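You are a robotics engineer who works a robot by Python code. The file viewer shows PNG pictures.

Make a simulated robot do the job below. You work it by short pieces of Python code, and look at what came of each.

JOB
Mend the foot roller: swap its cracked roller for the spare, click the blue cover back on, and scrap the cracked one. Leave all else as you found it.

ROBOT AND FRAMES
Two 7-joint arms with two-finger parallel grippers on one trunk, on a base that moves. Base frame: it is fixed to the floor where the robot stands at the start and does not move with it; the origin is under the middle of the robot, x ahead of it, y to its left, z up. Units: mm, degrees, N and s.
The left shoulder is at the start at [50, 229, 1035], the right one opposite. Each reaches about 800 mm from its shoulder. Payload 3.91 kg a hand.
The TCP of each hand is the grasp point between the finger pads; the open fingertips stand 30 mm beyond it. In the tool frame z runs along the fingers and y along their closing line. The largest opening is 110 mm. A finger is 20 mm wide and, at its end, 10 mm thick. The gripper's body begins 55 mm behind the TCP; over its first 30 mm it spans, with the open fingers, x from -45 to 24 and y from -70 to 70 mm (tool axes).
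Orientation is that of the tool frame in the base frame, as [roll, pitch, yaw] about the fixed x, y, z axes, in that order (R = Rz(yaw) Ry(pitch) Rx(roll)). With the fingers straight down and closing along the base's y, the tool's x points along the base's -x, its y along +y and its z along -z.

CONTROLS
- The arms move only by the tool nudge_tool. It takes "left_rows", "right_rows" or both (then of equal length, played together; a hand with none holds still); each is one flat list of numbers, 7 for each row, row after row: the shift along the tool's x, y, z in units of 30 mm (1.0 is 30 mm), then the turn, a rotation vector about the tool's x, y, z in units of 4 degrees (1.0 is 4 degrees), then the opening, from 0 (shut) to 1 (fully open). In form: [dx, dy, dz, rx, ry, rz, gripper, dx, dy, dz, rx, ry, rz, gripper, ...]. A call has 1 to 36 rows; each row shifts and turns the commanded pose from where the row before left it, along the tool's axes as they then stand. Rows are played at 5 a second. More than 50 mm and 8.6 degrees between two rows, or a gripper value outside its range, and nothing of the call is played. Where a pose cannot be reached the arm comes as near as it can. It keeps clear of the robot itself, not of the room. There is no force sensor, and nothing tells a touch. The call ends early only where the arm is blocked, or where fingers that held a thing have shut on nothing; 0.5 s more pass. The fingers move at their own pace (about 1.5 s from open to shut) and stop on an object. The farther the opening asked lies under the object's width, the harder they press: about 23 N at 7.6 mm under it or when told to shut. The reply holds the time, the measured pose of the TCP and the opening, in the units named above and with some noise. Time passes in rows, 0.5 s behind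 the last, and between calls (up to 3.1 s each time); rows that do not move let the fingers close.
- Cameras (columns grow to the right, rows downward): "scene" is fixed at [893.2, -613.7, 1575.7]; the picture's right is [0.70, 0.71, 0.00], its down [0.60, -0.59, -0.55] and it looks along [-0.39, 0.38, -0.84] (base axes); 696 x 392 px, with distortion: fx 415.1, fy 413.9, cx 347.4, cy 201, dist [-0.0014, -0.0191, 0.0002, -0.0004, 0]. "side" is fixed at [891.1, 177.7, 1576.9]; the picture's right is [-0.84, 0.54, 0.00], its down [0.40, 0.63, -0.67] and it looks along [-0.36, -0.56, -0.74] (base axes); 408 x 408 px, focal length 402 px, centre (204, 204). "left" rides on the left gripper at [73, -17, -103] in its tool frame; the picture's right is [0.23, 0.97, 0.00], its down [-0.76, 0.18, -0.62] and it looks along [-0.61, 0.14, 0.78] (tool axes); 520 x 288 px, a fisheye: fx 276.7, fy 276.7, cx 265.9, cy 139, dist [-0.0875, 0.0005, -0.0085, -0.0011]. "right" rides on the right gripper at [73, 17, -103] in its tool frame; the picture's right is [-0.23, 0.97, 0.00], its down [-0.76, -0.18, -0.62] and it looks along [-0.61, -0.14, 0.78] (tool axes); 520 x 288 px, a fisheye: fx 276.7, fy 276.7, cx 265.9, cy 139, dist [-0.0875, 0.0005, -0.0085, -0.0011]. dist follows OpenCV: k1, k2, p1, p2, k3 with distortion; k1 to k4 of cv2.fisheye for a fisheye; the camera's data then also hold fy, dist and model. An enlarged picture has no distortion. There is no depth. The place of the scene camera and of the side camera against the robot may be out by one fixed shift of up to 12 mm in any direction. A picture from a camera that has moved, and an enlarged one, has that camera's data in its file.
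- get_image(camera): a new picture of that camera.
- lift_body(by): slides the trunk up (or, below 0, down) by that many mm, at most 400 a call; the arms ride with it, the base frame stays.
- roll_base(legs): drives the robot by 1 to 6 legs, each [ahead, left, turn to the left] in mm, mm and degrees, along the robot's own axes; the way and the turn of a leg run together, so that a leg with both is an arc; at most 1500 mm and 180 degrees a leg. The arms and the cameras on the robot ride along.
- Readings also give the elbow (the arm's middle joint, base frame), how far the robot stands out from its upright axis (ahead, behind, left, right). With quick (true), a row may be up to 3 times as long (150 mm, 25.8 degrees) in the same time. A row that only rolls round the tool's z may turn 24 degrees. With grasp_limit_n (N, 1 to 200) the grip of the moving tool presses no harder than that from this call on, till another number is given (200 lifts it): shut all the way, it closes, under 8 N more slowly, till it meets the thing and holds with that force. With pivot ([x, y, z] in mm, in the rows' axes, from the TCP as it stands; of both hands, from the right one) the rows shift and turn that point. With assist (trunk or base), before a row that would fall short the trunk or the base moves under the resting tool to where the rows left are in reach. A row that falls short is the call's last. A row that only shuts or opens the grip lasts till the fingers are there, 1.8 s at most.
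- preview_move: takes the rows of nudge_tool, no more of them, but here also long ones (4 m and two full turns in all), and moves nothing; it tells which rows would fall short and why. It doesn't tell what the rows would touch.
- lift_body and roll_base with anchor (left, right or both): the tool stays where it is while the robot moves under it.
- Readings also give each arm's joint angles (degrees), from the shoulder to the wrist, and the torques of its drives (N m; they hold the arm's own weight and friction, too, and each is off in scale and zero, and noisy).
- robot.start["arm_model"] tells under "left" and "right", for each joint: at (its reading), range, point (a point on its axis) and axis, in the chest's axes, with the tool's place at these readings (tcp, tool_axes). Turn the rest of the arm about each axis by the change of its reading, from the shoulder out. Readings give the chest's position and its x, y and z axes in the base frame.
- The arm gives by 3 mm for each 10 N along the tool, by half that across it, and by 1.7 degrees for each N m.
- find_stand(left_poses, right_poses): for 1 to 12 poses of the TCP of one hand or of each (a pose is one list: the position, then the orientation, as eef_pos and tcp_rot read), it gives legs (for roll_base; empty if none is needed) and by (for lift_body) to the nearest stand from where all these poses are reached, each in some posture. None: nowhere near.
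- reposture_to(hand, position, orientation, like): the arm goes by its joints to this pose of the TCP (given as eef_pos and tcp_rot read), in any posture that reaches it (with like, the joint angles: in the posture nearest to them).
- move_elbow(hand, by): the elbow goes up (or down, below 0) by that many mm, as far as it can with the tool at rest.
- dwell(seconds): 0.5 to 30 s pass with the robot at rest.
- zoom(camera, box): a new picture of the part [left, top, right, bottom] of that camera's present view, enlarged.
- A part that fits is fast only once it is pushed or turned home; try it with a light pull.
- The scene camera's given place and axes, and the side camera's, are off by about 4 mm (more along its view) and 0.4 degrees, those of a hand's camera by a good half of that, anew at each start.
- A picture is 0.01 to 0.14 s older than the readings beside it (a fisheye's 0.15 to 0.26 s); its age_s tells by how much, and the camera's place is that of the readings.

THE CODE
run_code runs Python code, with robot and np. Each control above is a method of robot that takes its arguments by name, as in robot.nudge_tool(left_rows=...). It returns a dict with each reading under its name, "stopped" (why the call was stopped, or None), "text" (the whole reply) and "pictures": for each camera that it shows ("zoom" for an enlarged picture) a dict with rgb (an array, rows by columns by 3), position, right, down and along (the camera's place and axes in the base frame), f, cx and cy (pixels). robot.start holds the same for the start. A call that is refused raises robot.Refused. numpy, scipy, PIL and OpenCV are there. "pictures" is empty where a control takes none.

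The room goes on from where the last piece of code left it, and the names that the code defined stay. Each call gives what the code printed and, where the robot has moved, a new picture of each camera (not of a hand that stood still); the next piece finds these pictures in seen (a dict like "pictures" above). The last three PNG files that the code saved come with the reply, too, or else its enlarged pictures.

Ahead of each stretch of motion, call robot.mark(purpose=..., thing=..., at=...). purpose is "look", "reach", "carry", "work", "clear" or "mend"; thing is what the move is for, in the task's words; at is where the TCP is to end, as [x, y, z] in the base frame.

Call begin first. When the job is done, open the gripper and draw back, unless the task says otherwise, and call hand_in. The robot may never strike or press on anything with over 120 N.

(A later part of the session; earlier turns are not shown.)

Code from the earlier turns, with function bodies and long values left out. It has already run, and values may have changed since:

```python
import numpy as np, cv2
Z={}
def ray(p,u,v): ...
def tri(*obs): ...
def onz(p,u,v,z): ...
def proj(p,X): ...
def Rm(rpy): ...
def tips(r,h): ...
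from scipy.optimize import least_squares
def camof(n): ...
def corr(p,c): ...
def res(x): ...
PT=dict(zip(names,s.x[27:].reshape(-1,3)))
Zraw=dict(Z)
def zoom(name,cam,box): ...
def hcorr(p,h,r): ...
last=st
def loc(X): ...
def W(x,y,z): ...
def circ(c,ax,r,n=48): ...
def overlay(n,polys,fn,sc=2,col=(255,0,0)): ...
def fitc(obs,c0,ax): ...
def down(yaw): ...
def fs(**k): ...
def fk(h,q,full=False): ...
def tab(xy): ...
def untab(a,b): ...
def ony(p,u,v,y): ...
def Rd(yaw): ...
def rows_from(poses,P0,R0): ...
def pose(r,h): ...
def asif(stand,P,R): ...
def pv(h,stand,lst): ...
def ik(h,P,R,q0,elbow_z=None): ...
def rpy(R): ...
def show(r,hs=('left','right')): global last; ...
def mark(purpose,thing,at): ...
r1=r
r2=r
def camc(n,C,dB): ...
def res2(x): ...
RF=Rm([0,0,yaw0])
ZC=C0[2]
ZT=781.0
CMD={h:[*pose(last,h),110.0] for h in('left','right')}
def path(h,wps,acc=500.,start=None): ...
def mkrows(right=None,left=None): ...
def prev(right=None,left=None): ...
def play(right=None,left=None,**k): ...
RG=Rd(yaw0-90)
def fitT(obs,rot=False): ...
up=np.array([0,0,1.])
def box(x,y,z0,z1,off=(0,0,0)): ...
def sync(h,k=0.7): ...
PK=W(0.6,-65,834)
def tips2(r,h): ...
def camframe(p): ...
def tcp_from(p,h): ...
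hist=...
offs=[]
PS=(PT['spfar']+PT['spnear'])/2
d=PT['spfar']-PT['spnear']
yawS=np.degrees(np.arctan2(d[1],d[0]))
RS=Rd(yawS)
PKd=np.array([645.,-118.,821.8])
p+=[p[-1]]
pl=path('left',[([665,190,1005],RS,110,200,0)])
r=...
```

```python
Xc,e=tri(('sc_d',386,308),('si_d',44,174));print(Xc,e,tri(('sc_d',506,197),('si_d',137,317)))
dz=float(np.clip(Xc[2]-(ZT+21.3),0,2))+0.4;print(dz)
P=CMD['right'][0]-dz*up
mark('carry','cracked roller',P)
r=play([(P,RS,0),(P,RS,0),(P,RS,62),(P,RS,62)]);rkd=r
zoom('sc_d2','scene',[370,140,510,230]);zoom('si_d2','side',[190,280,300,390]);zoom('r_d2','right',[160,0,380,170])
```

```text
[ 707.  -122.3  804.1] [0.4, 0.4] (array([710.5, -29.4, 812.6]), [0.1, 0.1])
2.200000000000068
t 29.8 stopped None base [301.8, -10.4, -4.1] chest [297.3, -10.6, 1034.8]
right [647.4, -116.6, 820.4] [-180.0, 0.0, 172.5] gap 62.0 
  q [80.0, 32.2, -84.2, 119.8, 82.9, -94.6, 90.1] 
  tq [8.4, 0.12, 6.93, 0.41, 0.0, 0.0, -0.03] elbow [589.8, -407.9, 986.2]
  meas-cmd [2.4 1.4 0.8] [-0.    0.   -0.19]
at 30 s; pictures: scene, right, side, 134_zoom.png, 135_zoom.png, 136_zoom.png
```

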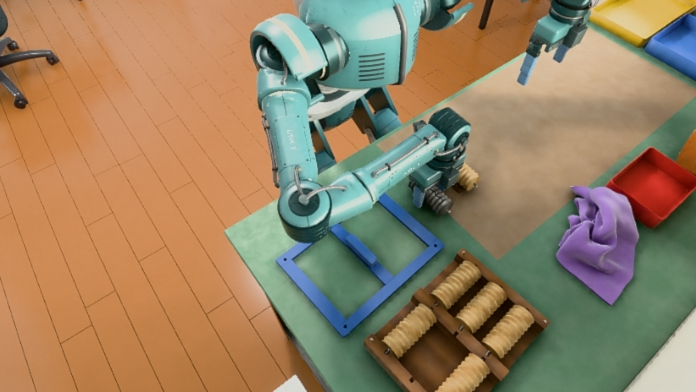

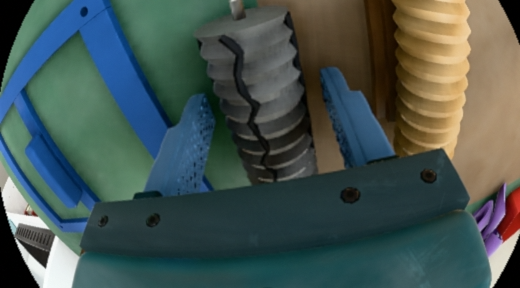

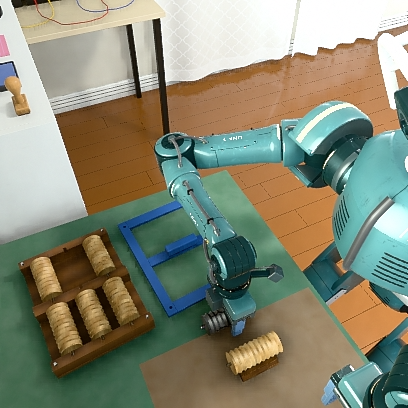

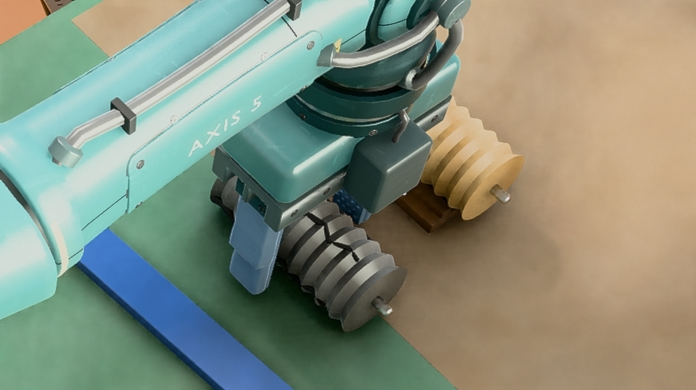

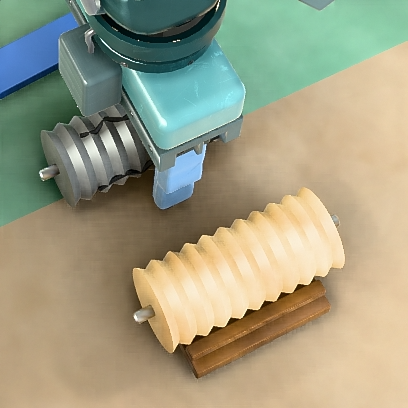

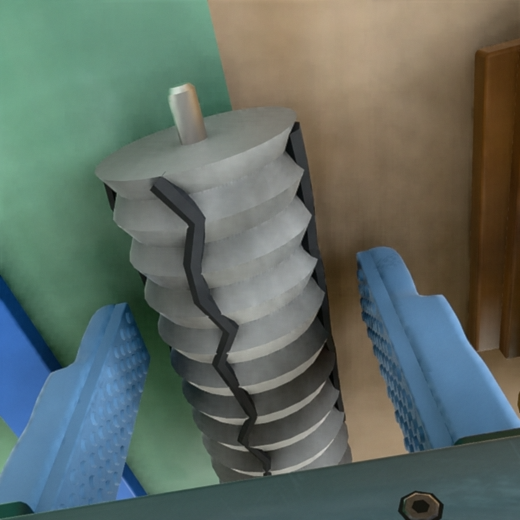

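```python
sync('right',0.7);Pn=CMD['right'][0]
PSg=np.array([651.,-23.3,831.3])
p=path('right',[([Pn[0],Pn[1],884],RS,62,130,22),([PSg[0],PSg[1],884],RS,62,150,20),(PSg+14*up,RS,62,100,0),(PSg,RS,62,40,0)])
if prev(p):
    mark('reach','spare roller',PSg);r=play(p)
    zoom('sc_e','scene',[370,140,510,230]);zoom('si_e','side',[190,280,300,390]);zoom('r_e','right',[160,0,380,170])
```

```text
10 rows: every row is in reach
t 32.2 stopped None base [301.8, -10.4, -4.1] chest [297.3, -10.6, 1034.8]
right [651.9, -23.3, 832.0] [-180.0, 0.0, 172.5] gap 62.0 
  q [82.7, 14.2, -85.3, 108.5, 84.2, -95.0, 97.1] 
  tq [8.52, -0.51, 7.29, 0.28, -0.05, 0.0, -0.04] elbow [629.9, -322.3, 997.4]
  meas-cmd [0.9 0.  0.7] [-0.    0.   -0.19]
at 32 s; pictures: scene, right, side, 140_zoom.png, 141_zoom.png, 142_zoom.png
```

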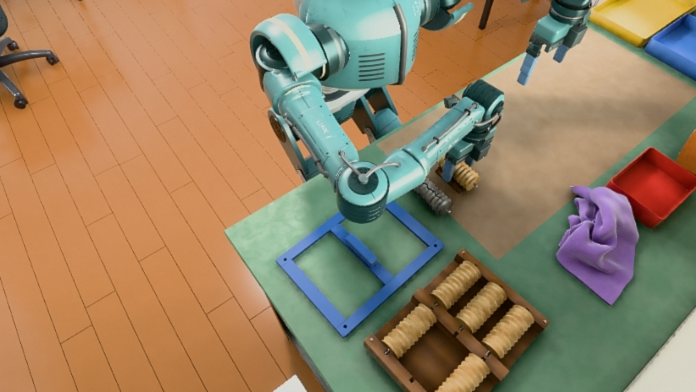

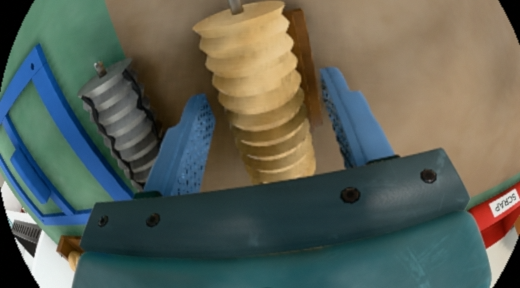

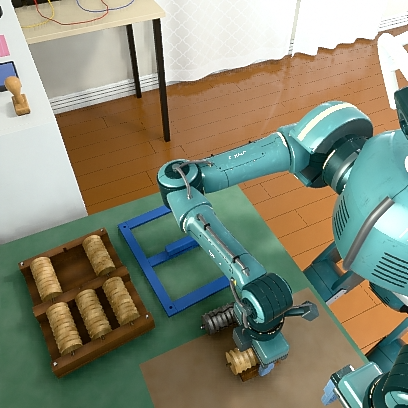

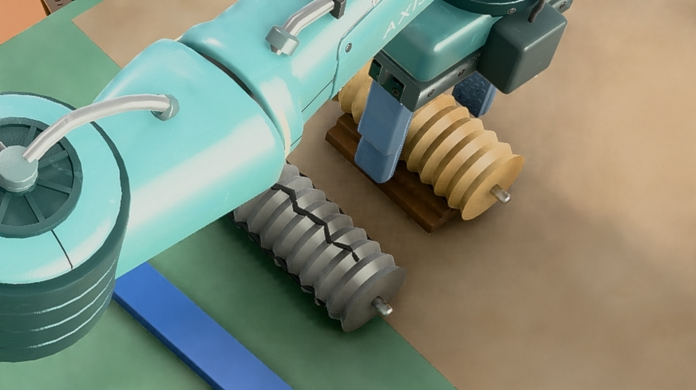

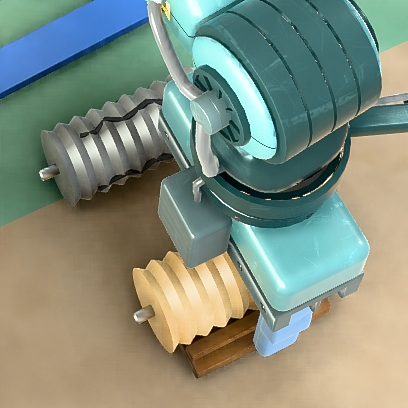

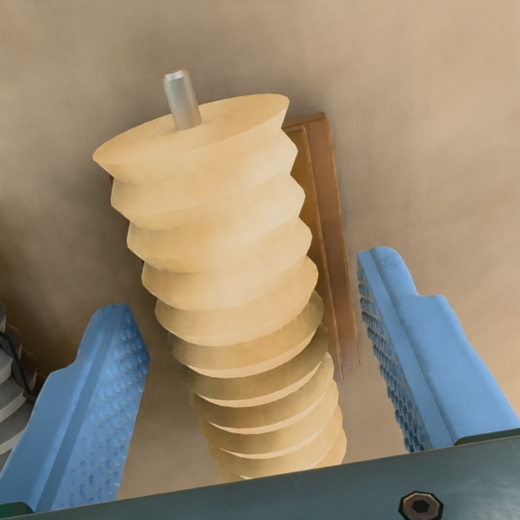

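```python
P=CMD['right'][0]+2.0*RS[:,0]-0.5*up
mark('reach','spare roller',P)
r=play([(P,RS,50),(P,RS,0)]);rs=r
zoom('si_e2','side',[190,280,300,390]);zoom('r_e2','right',[160,0,380,170]);zoom('sc_s2','scene',[385,315,485,385])
```

```text
t 33.4 stopped None base [301.8, -10.4, -4.1] chest [297.3, -10.6, 1034.8]
right [649.8, -24.1, 831.9] [-180.0, 0.0, 172.5] gap 42.4 
  q [82.6, 14.3, -85.3, 109.0, 84.2, -95.0, 97.5] 
  tq [8.8, -0.13, 7.35, 0.12, -0.05, -0.03, -0.01] elbow [631.2, -324.2, 998.3]
  meas-cmd [ 0.8 -1.1  1.1] [-0.    0.   -0.19]
at 33 s; pictures: scene, right, side, 145_zoom.png, 146_zoom.png, 147_zoom.png
```

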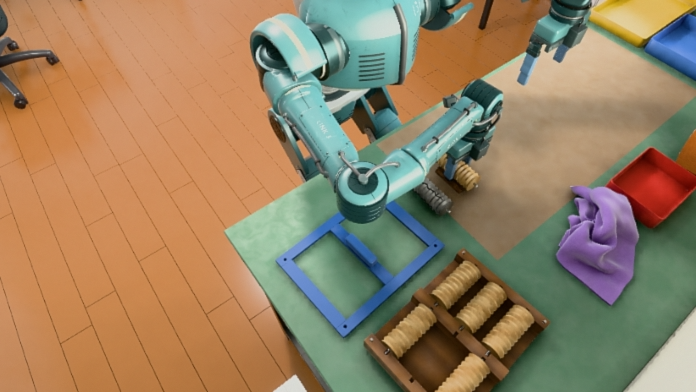

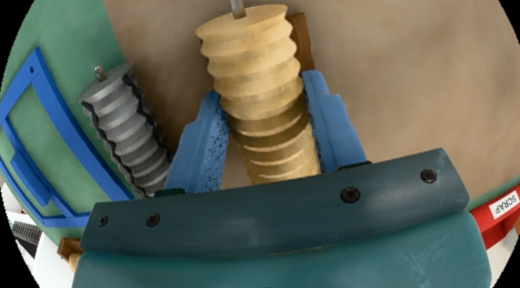

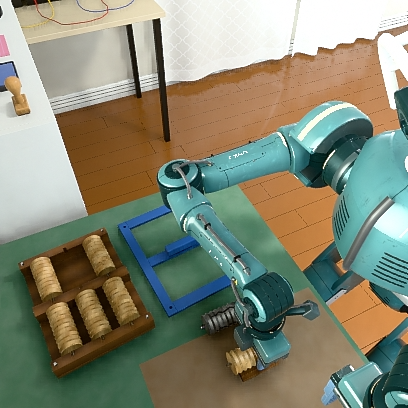

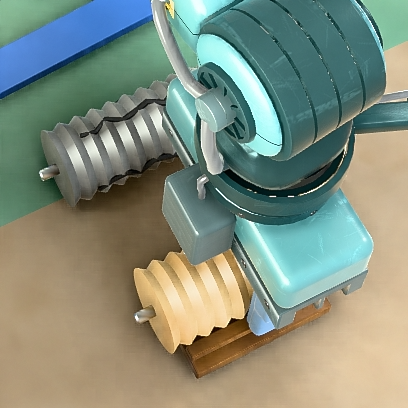

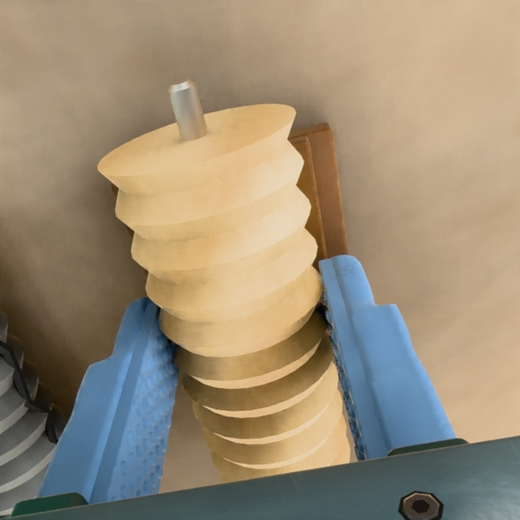

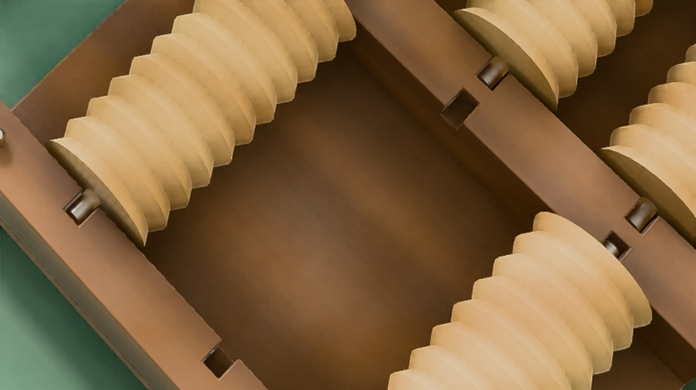

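```python
sync('right',0.5);Pn=CMD['right'][0]
PI=PK+np.array([0.1,-0.3,0])
p=path('right',[(Pn+15*up,RS,0,70,0),([Pn[0],Pn[1],905],RS,0,150,25),([PI[0],PI[1],908],RG,0,230,18),(PI+30*up,RG,0,70,0)])
p+=[p[-1]]
if prev(p):
    mark('carry','spare roller',PI+30*up);r=play(p)
    zoom('sc_i','scene',[385,305,505,392]);zoom('si_i','side',[25,220,115,310]);zoom('r_i','right',[160,0,380,170])
```

```text
19 rows: every row is in reach
t 37.5 stopped None base [301.8, -10.4, -4.1] chest [299.3, -11.1, 1035.4]
right [876.4, -387.5, 863.1] [-180.0, 0.3, 87.6] gap 42.4 
  q [87.5, 36.2, -80.1, 52.8, 83.1, -95.3, 104.3] 
  tq [12.16, 1.25, 6.15, 0.06, -0.02, 0.03, -0.07] elbow [580.7, -430.1, 1026.9]
  meas-cmd [-0.4 -0.1 -0.9] [-0.3   0.01  0.08]
at 38 s; pictures: scene, right, side, 151_zoom.png, 152_zoom.png, 153_zoom.png
```

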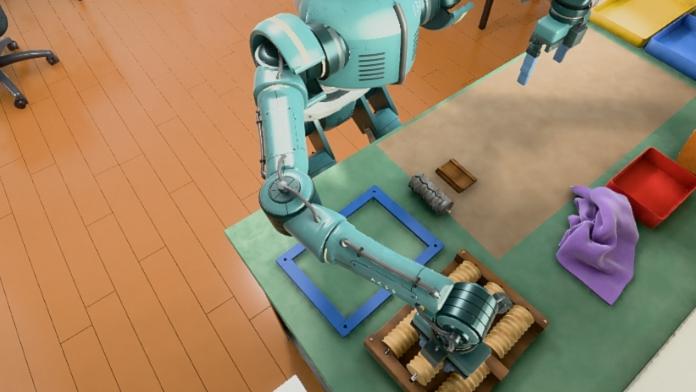

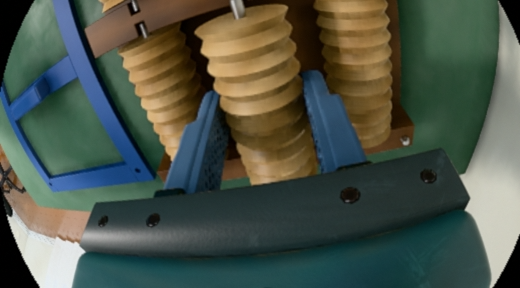

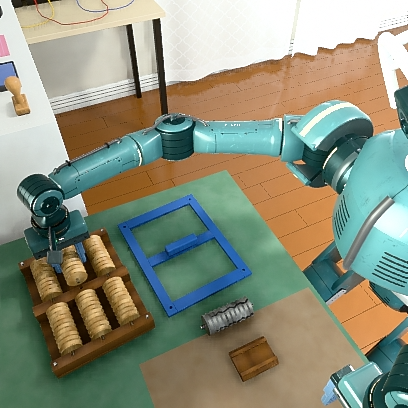

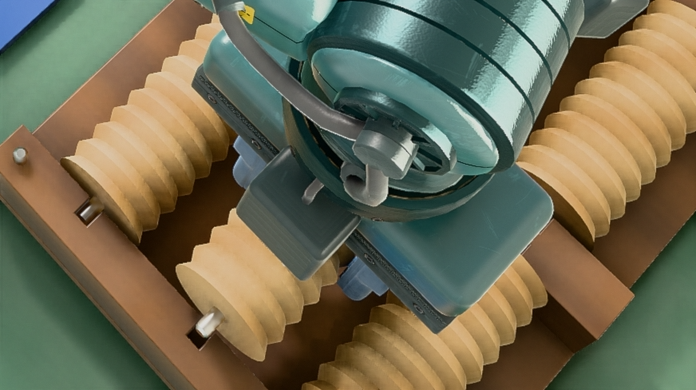

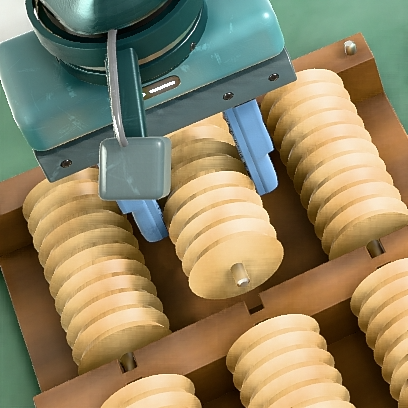

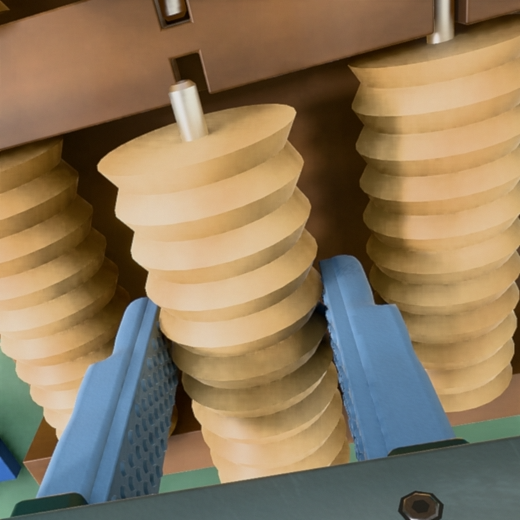

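```python
ZW=820.5
def mid(n,a,b,z): return ((loc(onz(n,*a,z))+loc(onz(n,*b,z)))/2).round(2)
zp=last['right_eef_pos'][2]-19.8
print('scene outer pin',loc(onz('sc_i',203,329,zp)),'slot end',mid('sc_i',(185,336),(198,350),ZW))
print('side inner pin',loc(onz('si_i',243,281,zp)),'slot end',mid('si_i',(249,315),(264,308),ZW))
print('hand inner pin',mid('r_i',(169,91),(195,84),zp),mid('r_i',(182,138),(208,131),zp),'slot end',mid('r_i',(170,58),(199,50),ZW),mid('r_i',(160,29),(191,21),ZW))
print('reference pin',mid('r_k2',(180,141),(206,134),814.5),'slot',mid('r_k2',(153,86),(190,76),ZW),mid('r_k2',(142,52),(180,42),ZW))
```

```text
scene outer pin [   1.  -125.3  843.3] slot end [ 7.0000e-01 -1.2695e+02  8.2050e+02]
side inner pin [  1.5  -6.6 843.3] slot end [  1.6  -3.6 820.5]
hand inner pin [  2.2   -6.75 843.3 ] [  2.35 -15.65 843.3 ] slot end [  1.65  -3.4  820.5 ] [  1.35   2.25 820.5 ]
reference pin [  1.7  -15.25 814.5 ] slot [  1.4  -3.6 820.5] [  1.25   2.05 820.5 ]
at 38 s; pictures: none, as the robot has not moved
```

```python
Pn=CMD['right'][0];P=Pn+RF@[-0.3,0.6,0]-18*up
p=path('right',[(P,RG,0,35,0)]);p+=[p[-1]]
mark('carry','spare roller',P);r=play(p)
zoom('sc_j','scene',[395,355,435,392]);zoom('si_j','side',[58,258,106,306]);zoom('r_j','right',[160,0,380,170])
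```

```text
t 38.5 stopped None base [301.8, -10.4, -4.1] chest [299.4, -11.1, 1035.4]
right [876.9, -387.4, 844.3] [-180.0, 0.2, 87.6] gap 42.4 
  q [85.5, 36.4, -80.1, 53.3, 82.6, -93.6, 104.6] 
  tq [11.65, 1.86, 6.32, 0.28, -0.05, 0.07, -0.04] elbow [576.6, -427.3, 1019.1]
  meas-cmd [ 0.4 -0.7 -1.7] [-0.2   0.01  0.08]
at 39 s; pictures: scene, right, side, 156_zoom.png, 157_zoom.png, 158_zoom.png
```

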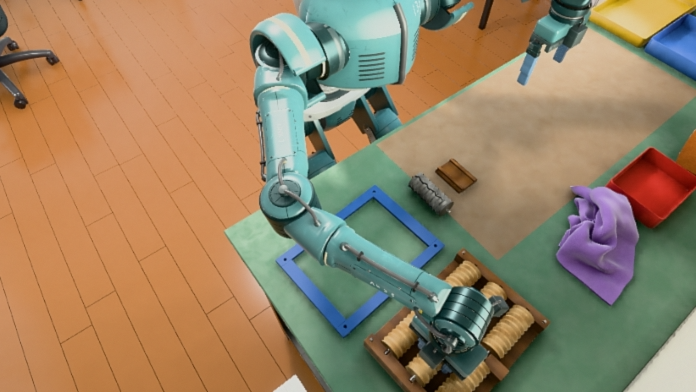

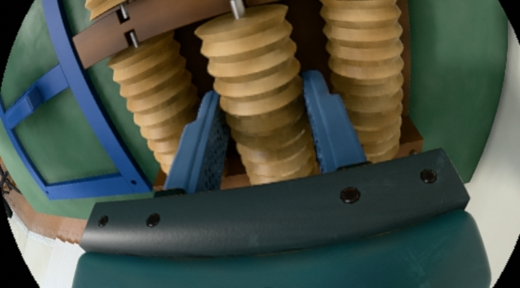

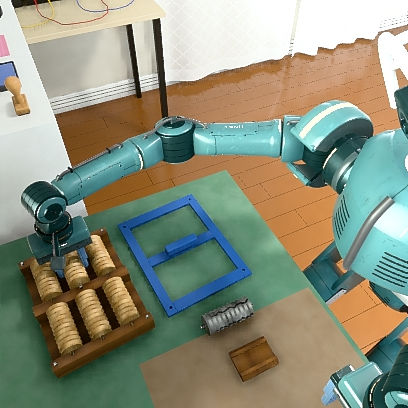

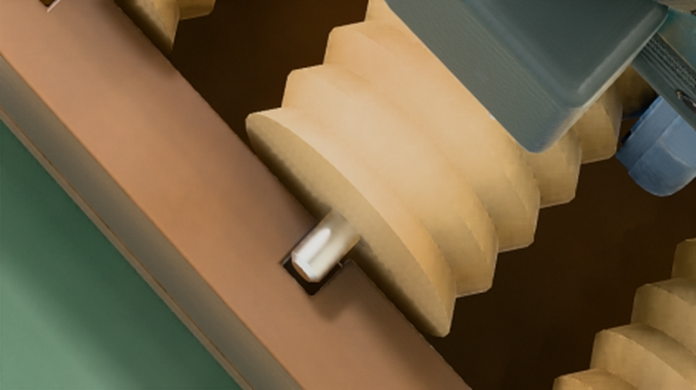

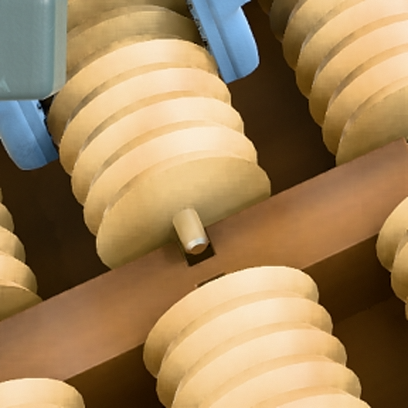

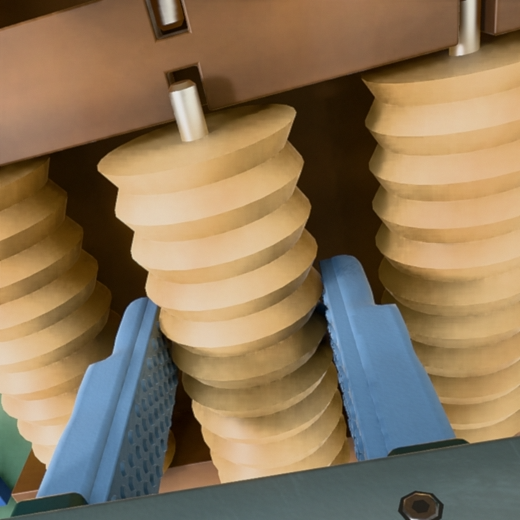

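```python
zp=last['right_eef_pos'][2]-19.8
a=loc(onz('sc_j',304,271,zp));b=mid('sc_j',(281,264),(311,296),ZW);print('outer',a,b)
c=loc(onz('si_j',198,248,zp));d=mid('si_j',(190,267),(216,254),ZW);print('inner',c,d)
e=mid('r_j',(169,91),(195,84),zp);f=mid('r_j',(165,73),(198,64),ZW);print('hand',e,f)
dx=-np.mean([a[0]-b[0],c[0]-d[0],e[0]-f[0]]);print(dx)
Pn=CMD['right'][0];P=Pn+RF@[dx,0.3,0]-10.2*up
p=[(Pn+RF@[dx,0.3,0]-0.8*up,RG,0)];p+=path('right',[(P,RG,0,14,0)],start=p[0]);p+=[p[-1]]
mark('carry','spare roller',P);r=play(p)
zoom('sc_j2','scene',[395,355,435,392]);zoom('si_j2','side',[58,258,106,306]);zoom('r_j2','right',[160,0,380,170])
```

```text
outer [ 6.000e-01 -1.254e+02  8.245e+02] [ 6.500e-01 -1.264e+02  8.205e+02]
inner [  0.9  -4.8 824.5] [  0.95  -3.35 820.5 ]
hand [ 7.000e-01 -5.200e+00  8.245e+02] [  1.1  -2.4 820.5]
0.1666666666666667
t 39.9 stopped None base [301.8, -10.4, -4.1] chest [299.5, -11.2, 1035.5]
right [876.7, -385.2, 835.7] [179.9, 0.2, 87.5] gap 42.4 
  q [84.5, 36.5, -80.0, 53.7, 82.3, -92.6, 104.9] 
  tq [10.95, 1.78, 6.02, 0.5, 0.23, -0.29, -0.04] elbow [579.1, -430.4, 1015.3]
  meas-cmd [ 0.   1.3 -0.1] [-0.2  -0.09 -0.02]
at 40 s; pictures: scene, right, side, 161_zoom.png, 162_zoom.png, 163_zoom.png
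```

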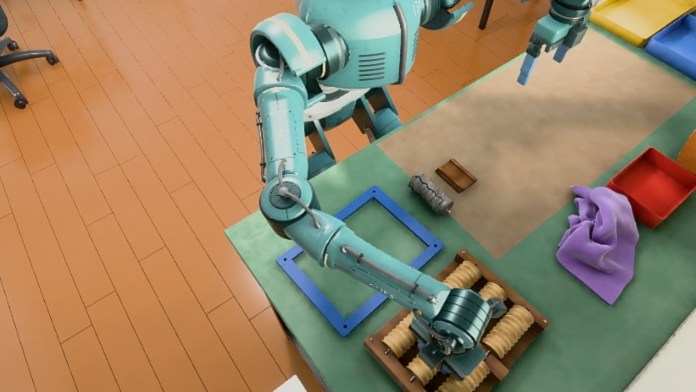

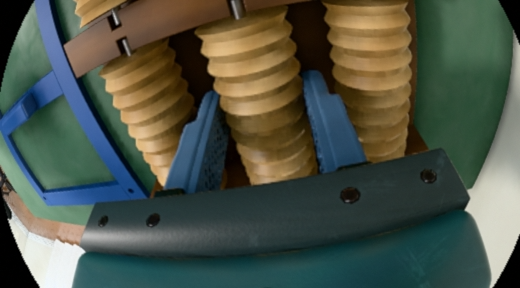

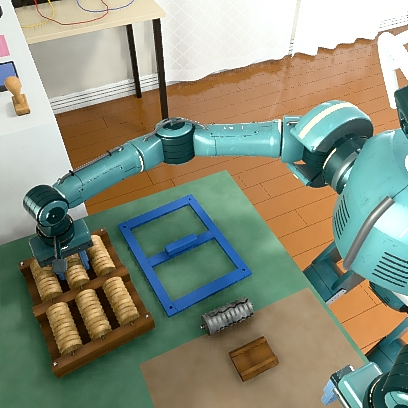

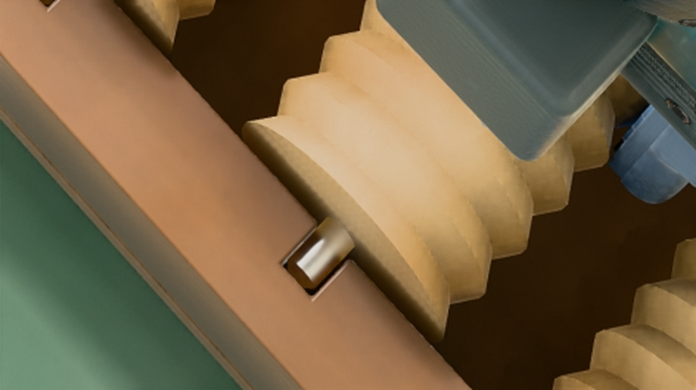

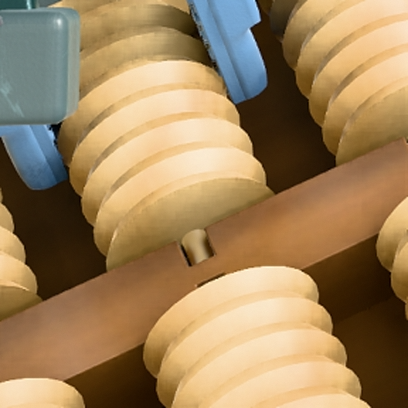

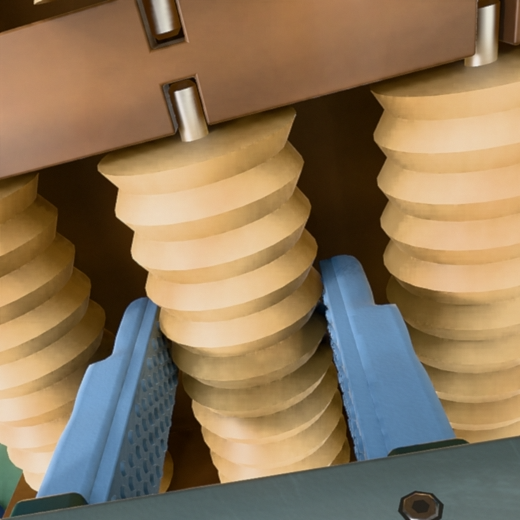

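```python
Pn=CMD['right'][0]
mark('clear','spare roller',Pn)
r=play([(Pn,RG,50)])
PC=np.array([633.7,-324.1,818.0])
p=path('right',[(Pn+28*up,RG,50,70,0),([Pn[0],Pn[1],897],RG,50,130,22),([PC[0],PC[1],890],RG,94,220,25),(PC+20*up,RG,94,110,0),(PC,RG,94,40,0)])
p+=[p[-1]]
if prev(p):
    mark('reach','blue cover',PC);r=play(p)
    zoom('sc_m','scene',[350,232,570,392]);zoom('si_m','side',[0,210,180,390]);zoom('r_m','right',[120,20,440,200])
```

```text
t 40.5 stopped None base [301.8, -10.4, -4.1] chest [299.3, -11.1, 1035.5]
right [876.7, -385.7, 835.6] [-179.9, -0.3, 87.5] gap 50.3 
  q [84.5, 36.2, -79.9, 52.8, 82.6, -92.9, 104.4] 
  tq [11.53, 0.48, 5.8, 0.25, -0.01, -0.01, -0.02] elbow [579.8, -429.2, 1013.7]
  meas-cmd [ 0.   0.8 -0.2] [ 0.3   0.09 -0.02]
15 rows: every row is in reach
t 43.8 stopped None base [301.8, -10.4, -4.1] chest [299.3, -11.1, 1035.1]
right [634.5, -324.3, 817.2] [-179.9, -0.4, 87.6] gap 94.6 
  q [76.4, 71.9, -80.5, 125.6, 84.8, -89.5, 141.5] 
  tq [6.18, 2.03, 6.47, 0.19, 0.0, -0.05, 0.0] elbow [424.3, -538.2, 1011.9]
  meas-cmd [ 0.8 -0.2 -0.8] [0.4  0.08 0.08]
at 44 s; pictures: scene, right, side, 168_zoom.png, 169_zoom.png, 170_zoom.png
```

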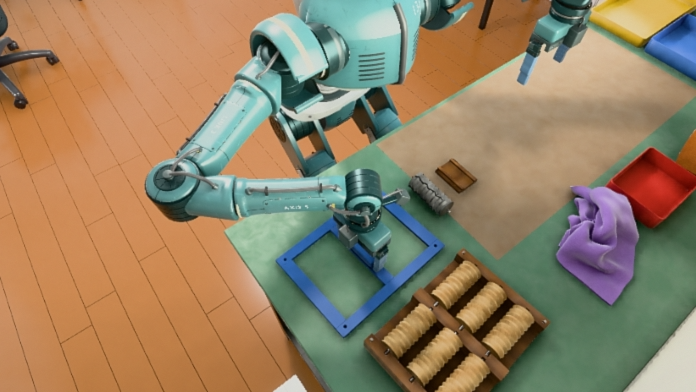

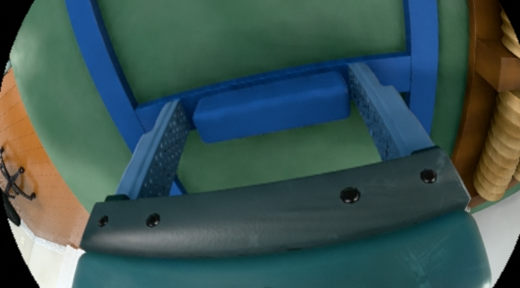

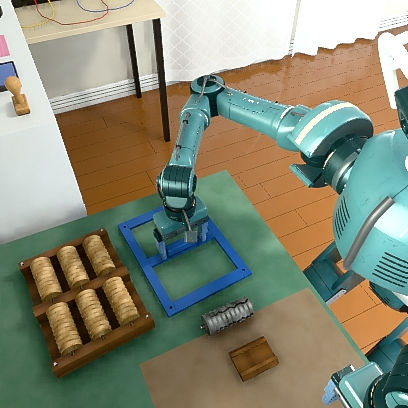

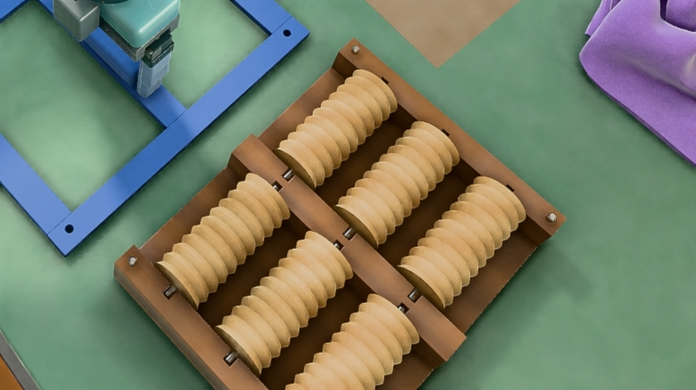

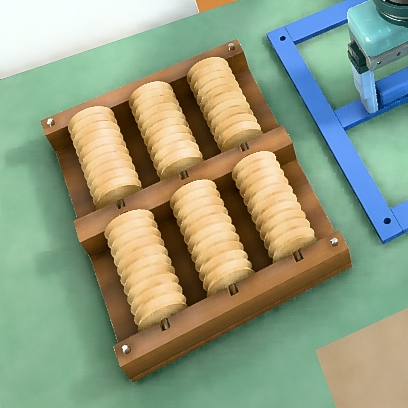

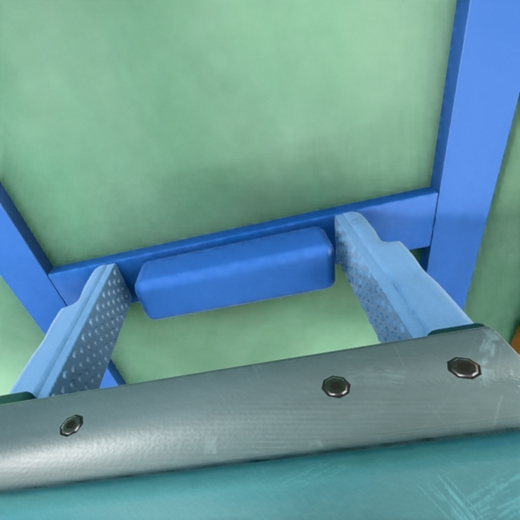

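```python
P=CMD['right'][0]+RF@[2.0,-0.3,0.3]
mark('reach','blue cover',P)
r=play([(P,RG,86),(P,RG,0)]);rc=r
zoom('r_n','right',[120,20,440,200]);zoom('si_n','side',[105,180,265,340]);zoom('sc_n','scene',[260,180,460,345])
```

```text
t 44.9 stopped None base [301.8, -10.4, -4.1] chest [299.3, -11.1, 1035.1]
right [637.1, -325.1, 818.6] [180.0, -0.4, 87.6] gap 79.6 
  q [76.5, 71.6, -80.3, 125.2, 84.9, -89.6, 141.3] 
  tq [5.93, 2.54, 6.62, 0.1, -0.05, 0.04, -0.02] elbow [421.8, -539.5, 1013.6]
  meas-cmd [ 1.4 -0.6  0.3] [ 0.4  -0.02  0.08]
at 45 s; pictures: scene, right, side, 173_zoom.png, 174_zoom.png, 175_zoom.png
```

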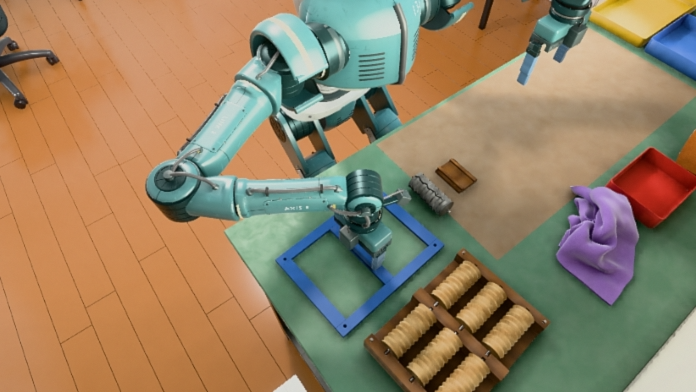

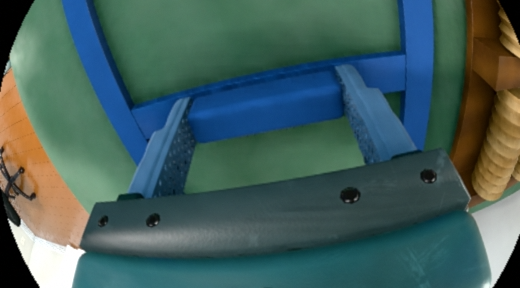

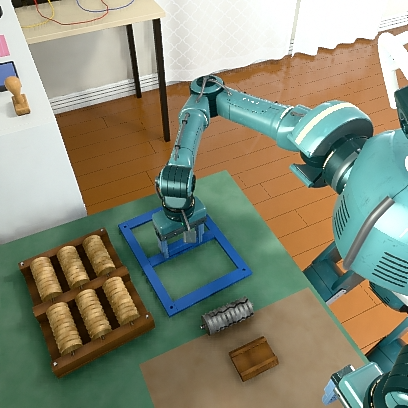

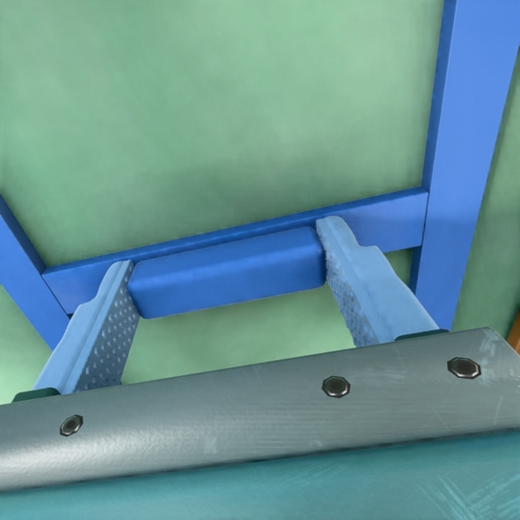

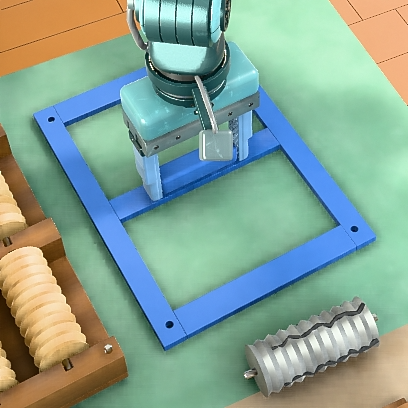

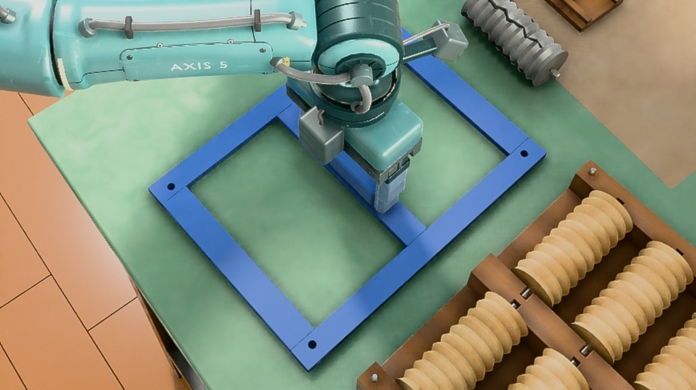

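```python
def fitH(obs,z=None,tilt=False):
    def f(x):
        R=Rm([x[4] if tilt else 0,x[5] if tilt else 0,x[3]])
        return np.r_[np.concatenate([proj(n,R@[93.1*sx,126.9*sy,0]+[x[0],x[1],x[2] if z is None else z])-[u,v] for n,u,v,sx,sy in obs]),1e-4*x[4:],1e-6*(x[2]-820)]
    s=least_squares(f,[800,-320,820,-2.5,0,0]);return s.x.round(2),np.abs(s.fun).max().round(1)
cv,e=fitH([('si_n',51.5,119,1,-1),('si_n',169.5,324.5,1,1),('si_n',354,229,-1,1),('sc_n',171,186.5,-1,-1),('sc_n',312,344.5,1,-1),('sc_n',524.5,153.5,1,1)]);print(cv,e)
pn,e=fitH([('sc_m',355.5,48,-1,1),('sc_m',551.5,216,1,1),('sc_m',132,260.5,-1,-1),('si_m',334.5,240.5,-1,1),('si_m',125.5,347.5,1,1),('si_m',231.5,45,-1,-1),('si_m',50,121,1,-1)]);print(pn,e)
dyaw=pn[3]-cv[3]
Pn=CMD['right'][0].copy();PSEAT=Pn+[pn[0]-cv[0],pn[1]-cv[1],ZW-ZT];RG2=Rm([0,0,dyaw])@RG;print(PSEAT,dyaw)
p=path('right',[(Pn+15*up,RG,0,70,0),([Pn[0],Pn[1],902],RG,0,140,20),([PSEAT[0],PSEAT[1],902],RG2,0,200,16),(PSEAT+18*up,RG2,0,60,0)])
p+=[p[-1]]
if prev(p):
    mark('carry','blue cover',PSEAT+18*up);r=play(p)
    zoom('sc_p','scene',[350,232,570,392]);zoom('si_p','side',[0,210,180,390]);zoom('r_p','right',[120,20,440,200])
```

```text
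[ 636.32 -323.42  789.05   -2.53    0.      0.  ] 0.5
[ 879.76 -322.66  826.28   -2.37    0.      0.  ] 0.8
[ 879.12512408 -323.72637081  857.8       ] 0.1599999999999997
13 rows: every row is in reach
t 47.8 stopped None base [301.8, -10.4, -4.1] chest [298.3, -11.6, 1034.2]
right [881.5, -322.9, 876.0] [179.9, -0.1, 87.7] gap 79.6 
  q [88.9, 31.9, -81.0, 56.9, 84.7, -96.6, 112.8] 
  tq [12.11, 0.72, 6.72, 0.18, -0.06, 0.02, -0.05] elbow [594.5, -407.6, 1034.0]
  meas-cmd [2.4 0.8 0.2] [ 0.1  -0.1   0.02]
at 48 s; pictures: scene, right, side, 179_zoom.png, 180_zoom.png, 181_zoom.png
```

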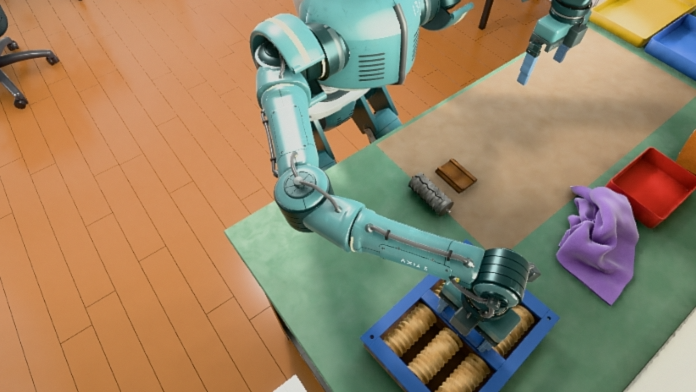

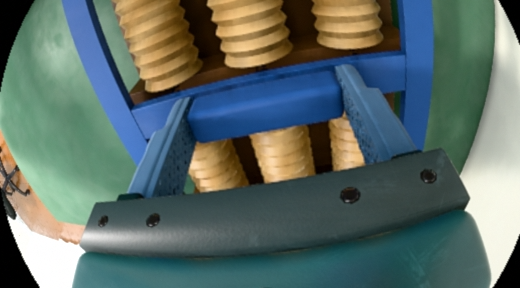

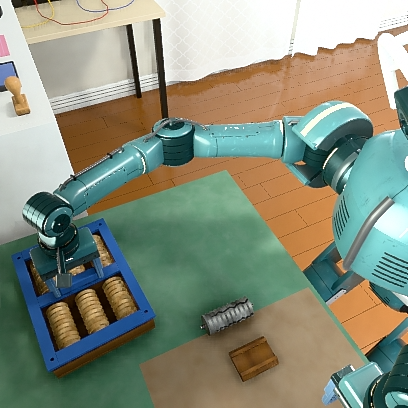

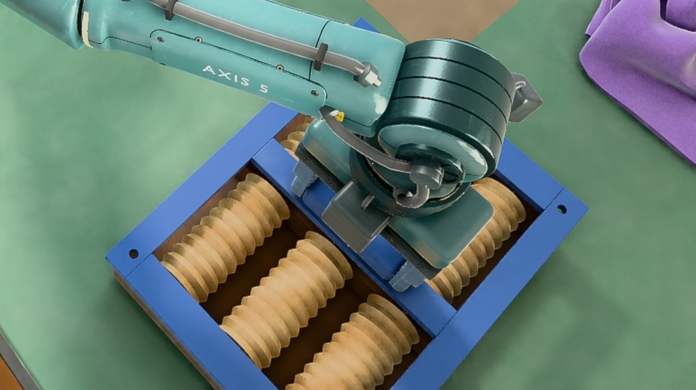

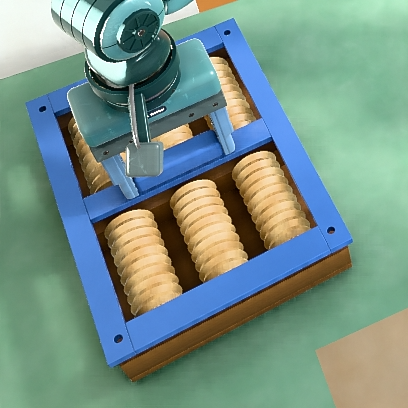

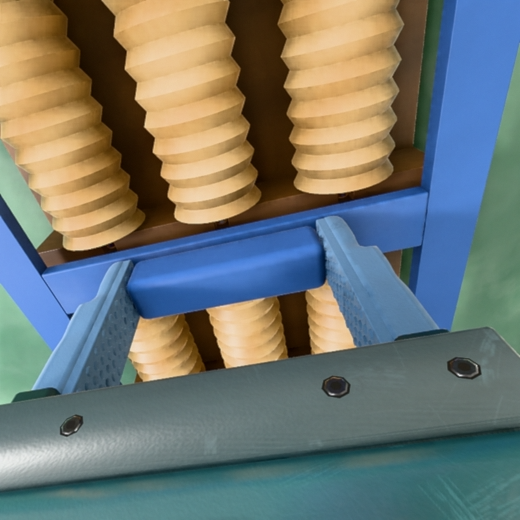

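```python
def dark(n,u,v,rad=8):
    im=Z[n]['rgb'][...,2].astype(float);u0,v0=int(round(u)),int(round(v));w=im[v0-rad:v0+rad+1,u0-rad:u0+rad+1]
    bg=np.median(np.r_[w[0],w[-1],w[:,0],w[:,-1]]);m=np.clip((bg*0.92-w)/(bg*0.25),0,1);yy,xx=np.mgrid[-rad:rad+1,-rad:rad+1]
    return u0+0.5+(m*xx).sum()/m.sum(),v0+0.5+(m*yy).sum()/m.sum()
ob=[('sc_p',133.5,253.5,-1,-1),('sc_p',561.5,209.5,1,1),('si_p',226.5,32.5,-1,-1),('si_p',42,108.5,1,-1),('si_p',331,230,-1,1),('si_p',118.5,338.5,1,1)]
print(fitH(ob),fitH(ob,tilt=True))
ob=[(n,*dark(n,u,v),a,b) for n,u,v,a,b in ob];print(np.round([o[1:3] for o in ob],1).tolist())
c,e=fitH(ob);print(c,e,fitH(ob,tilt=True),pn)
d=np.array([pn[0]-c[0],pn[1]-c[1],0]);dy=pn[3]-c[3];print(d,dy)
assert np.abs(d).max()<3 and abs(dy)<0.8
Pn=CMD['right'][0].copy();RG2=Rm([0,0,dy])@RG2
P=Pn+d-(c[2]-(ZC+8.5))*up
p=path('right',[(Pn+d-3*up,RG2,0,20,1),(P,RG2,0,20,0)]);p+=[p[-1]]
mark('carry','blue cover',P);r=play(p)
zoom('sc_q','scene',[350,232,570,392]);zoom('si_q','side',[0,210,180,390]);zoom('sc_q2','scene',[345,320,425,380])
```

```text
(array([ 880.23, -323.56,  845.57,   -2.41,    0.  ,    0.  ]), np.float64(1.2)) (array([ 8.8029e+02, -3.2352e+02,  8.4564e+02, -2.3600e+00, -6.0000e-01,
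       -1.2000e-01]), np.float64(0.5))
[[133.8, 254.0], [562.0, 209.3], [226.6, 32.7], [42.8, 108.8], [330.9, 230.6], [118.5, 338.7]]
[ 880.34 -323.36  845.28   -2.42    0.      0.  ] 0.8 (array([ 8.8037e+02, -3.2334e+02,  8.4529e+02, -2.3800e+00, -4.4000e-01,
       -1.7000e-01]), np.float64(0.5)) [ 879.76 -322.66  826.28   -2.37    0.      0.  ]
[-0.58  0.7   0.  ] 0.04999999999999982
t 48.7 stopped None base [301.8, -10.4, -4.1] chest [298.4, -11.7, 1034.2]
right [878.2, -323.3, 867.5] [-180.0, 0.0, 87.7] gap 79.6 
  q [88.1, 32.1, -81.0, 57.6, 84.4, -95.9, 113.2] 
  tq [12.14, 1.33, 6.63, 0.29, -0.12, 0.08, -0.02] elbow [594.3, -409.5, 1027.1]
  meas-cmd [-0.3 -0.3 -0.1] [ 0.    0.   -0.03]
at 49 s; pictures: scene, right, side, 184_zoom.png, 185_zoom.png, 186_zoom.png
```

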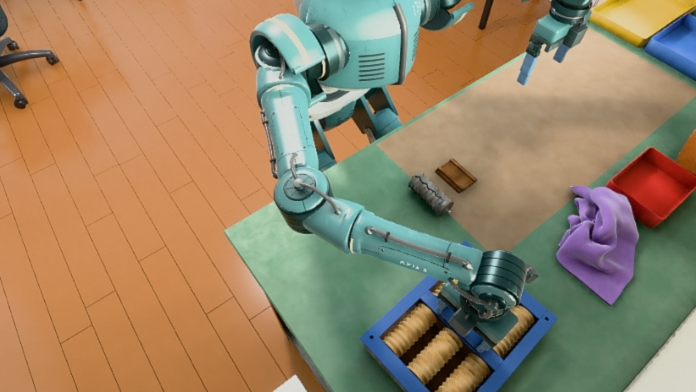

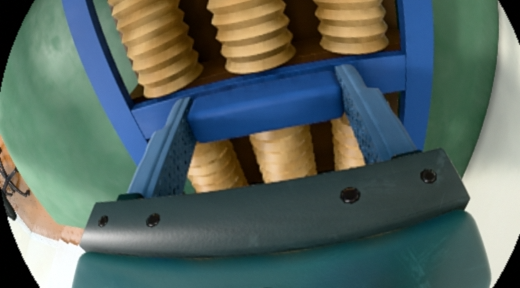

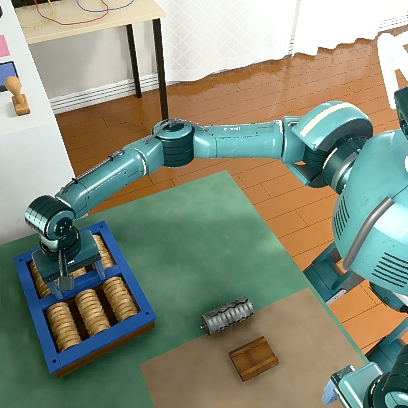

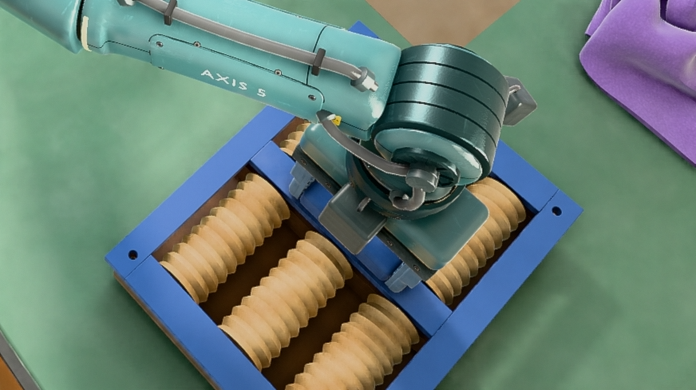

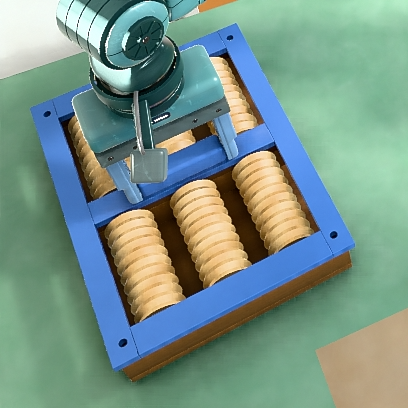

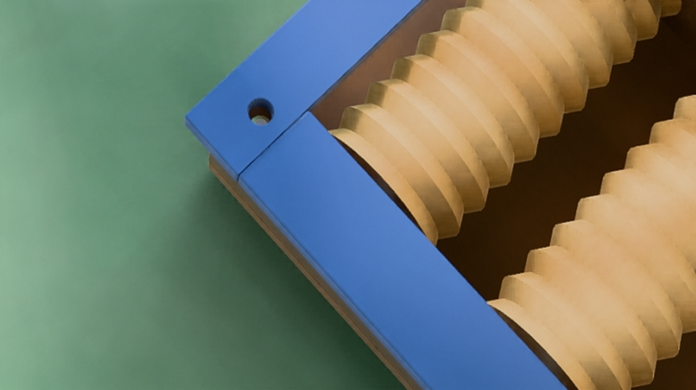

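```python
ob=[('sc_q',132.5,255,-1,-1),('sc_q',556,211,1,1),('si_q',229.5,37.5,-1,-1),('si_q',47,113.5,1,-1),('si_q',333.5,234.5,-1,1),('si_q',122.5,342.5,1,1)]
ob=[(n,*dark(n,u,v),a,b) for n,u,v,a,b in ob];c,e=fitH(ob);print(c,e,pn)
d=np.array([pn[0]-c[0],pn[1]-c[1],0]);assert np.abs(d).max()<1.2
Pn=CMD['right'][0].copy();PSEAT=Pn+0.6*d-(c[2]-ZC+0.5)*up
p=path('right',[(PSEAT,RG2,0,14,0)])
mark('carry','blue cover',PSEAT);r=play(p)
zoom('sc_r','scene',[350,232,570,392]);zoom('si_r','side',[0,210,180,390]);zoom('si_r2','side',[30,335,90,395])
```

```text
[ 879.1  -322.39  836.91   -2.47    0.      0.  ] 0.8 [ 879.76 -322.66  826.28   -2.37    0.      0.  ]
t 49.9 stopped None base [301.8, -10.4, -4.1] chest [298.4, -11.7, 1034.1]
right [878.5, -321.8, 860.1] [179.9, -0.1, 87.7] gap 79.6 
  q [87.3, 32.1, -81.0, 57.6, 84.1, -95.1, 113.2] 
  tq [11.12, 0.0, 6.05, 0.22, 0.32, -0.36, -0.09] elbow [592.0, -413.4, 1024.1]
  meas-cmd [-0.4  1.4  1.4] [ 0.1  -0.1  -0.03]
at 50 s; pictures: scene, right, side, 189_zoom.png, 190_zoom.png, 191_zoom.png
```

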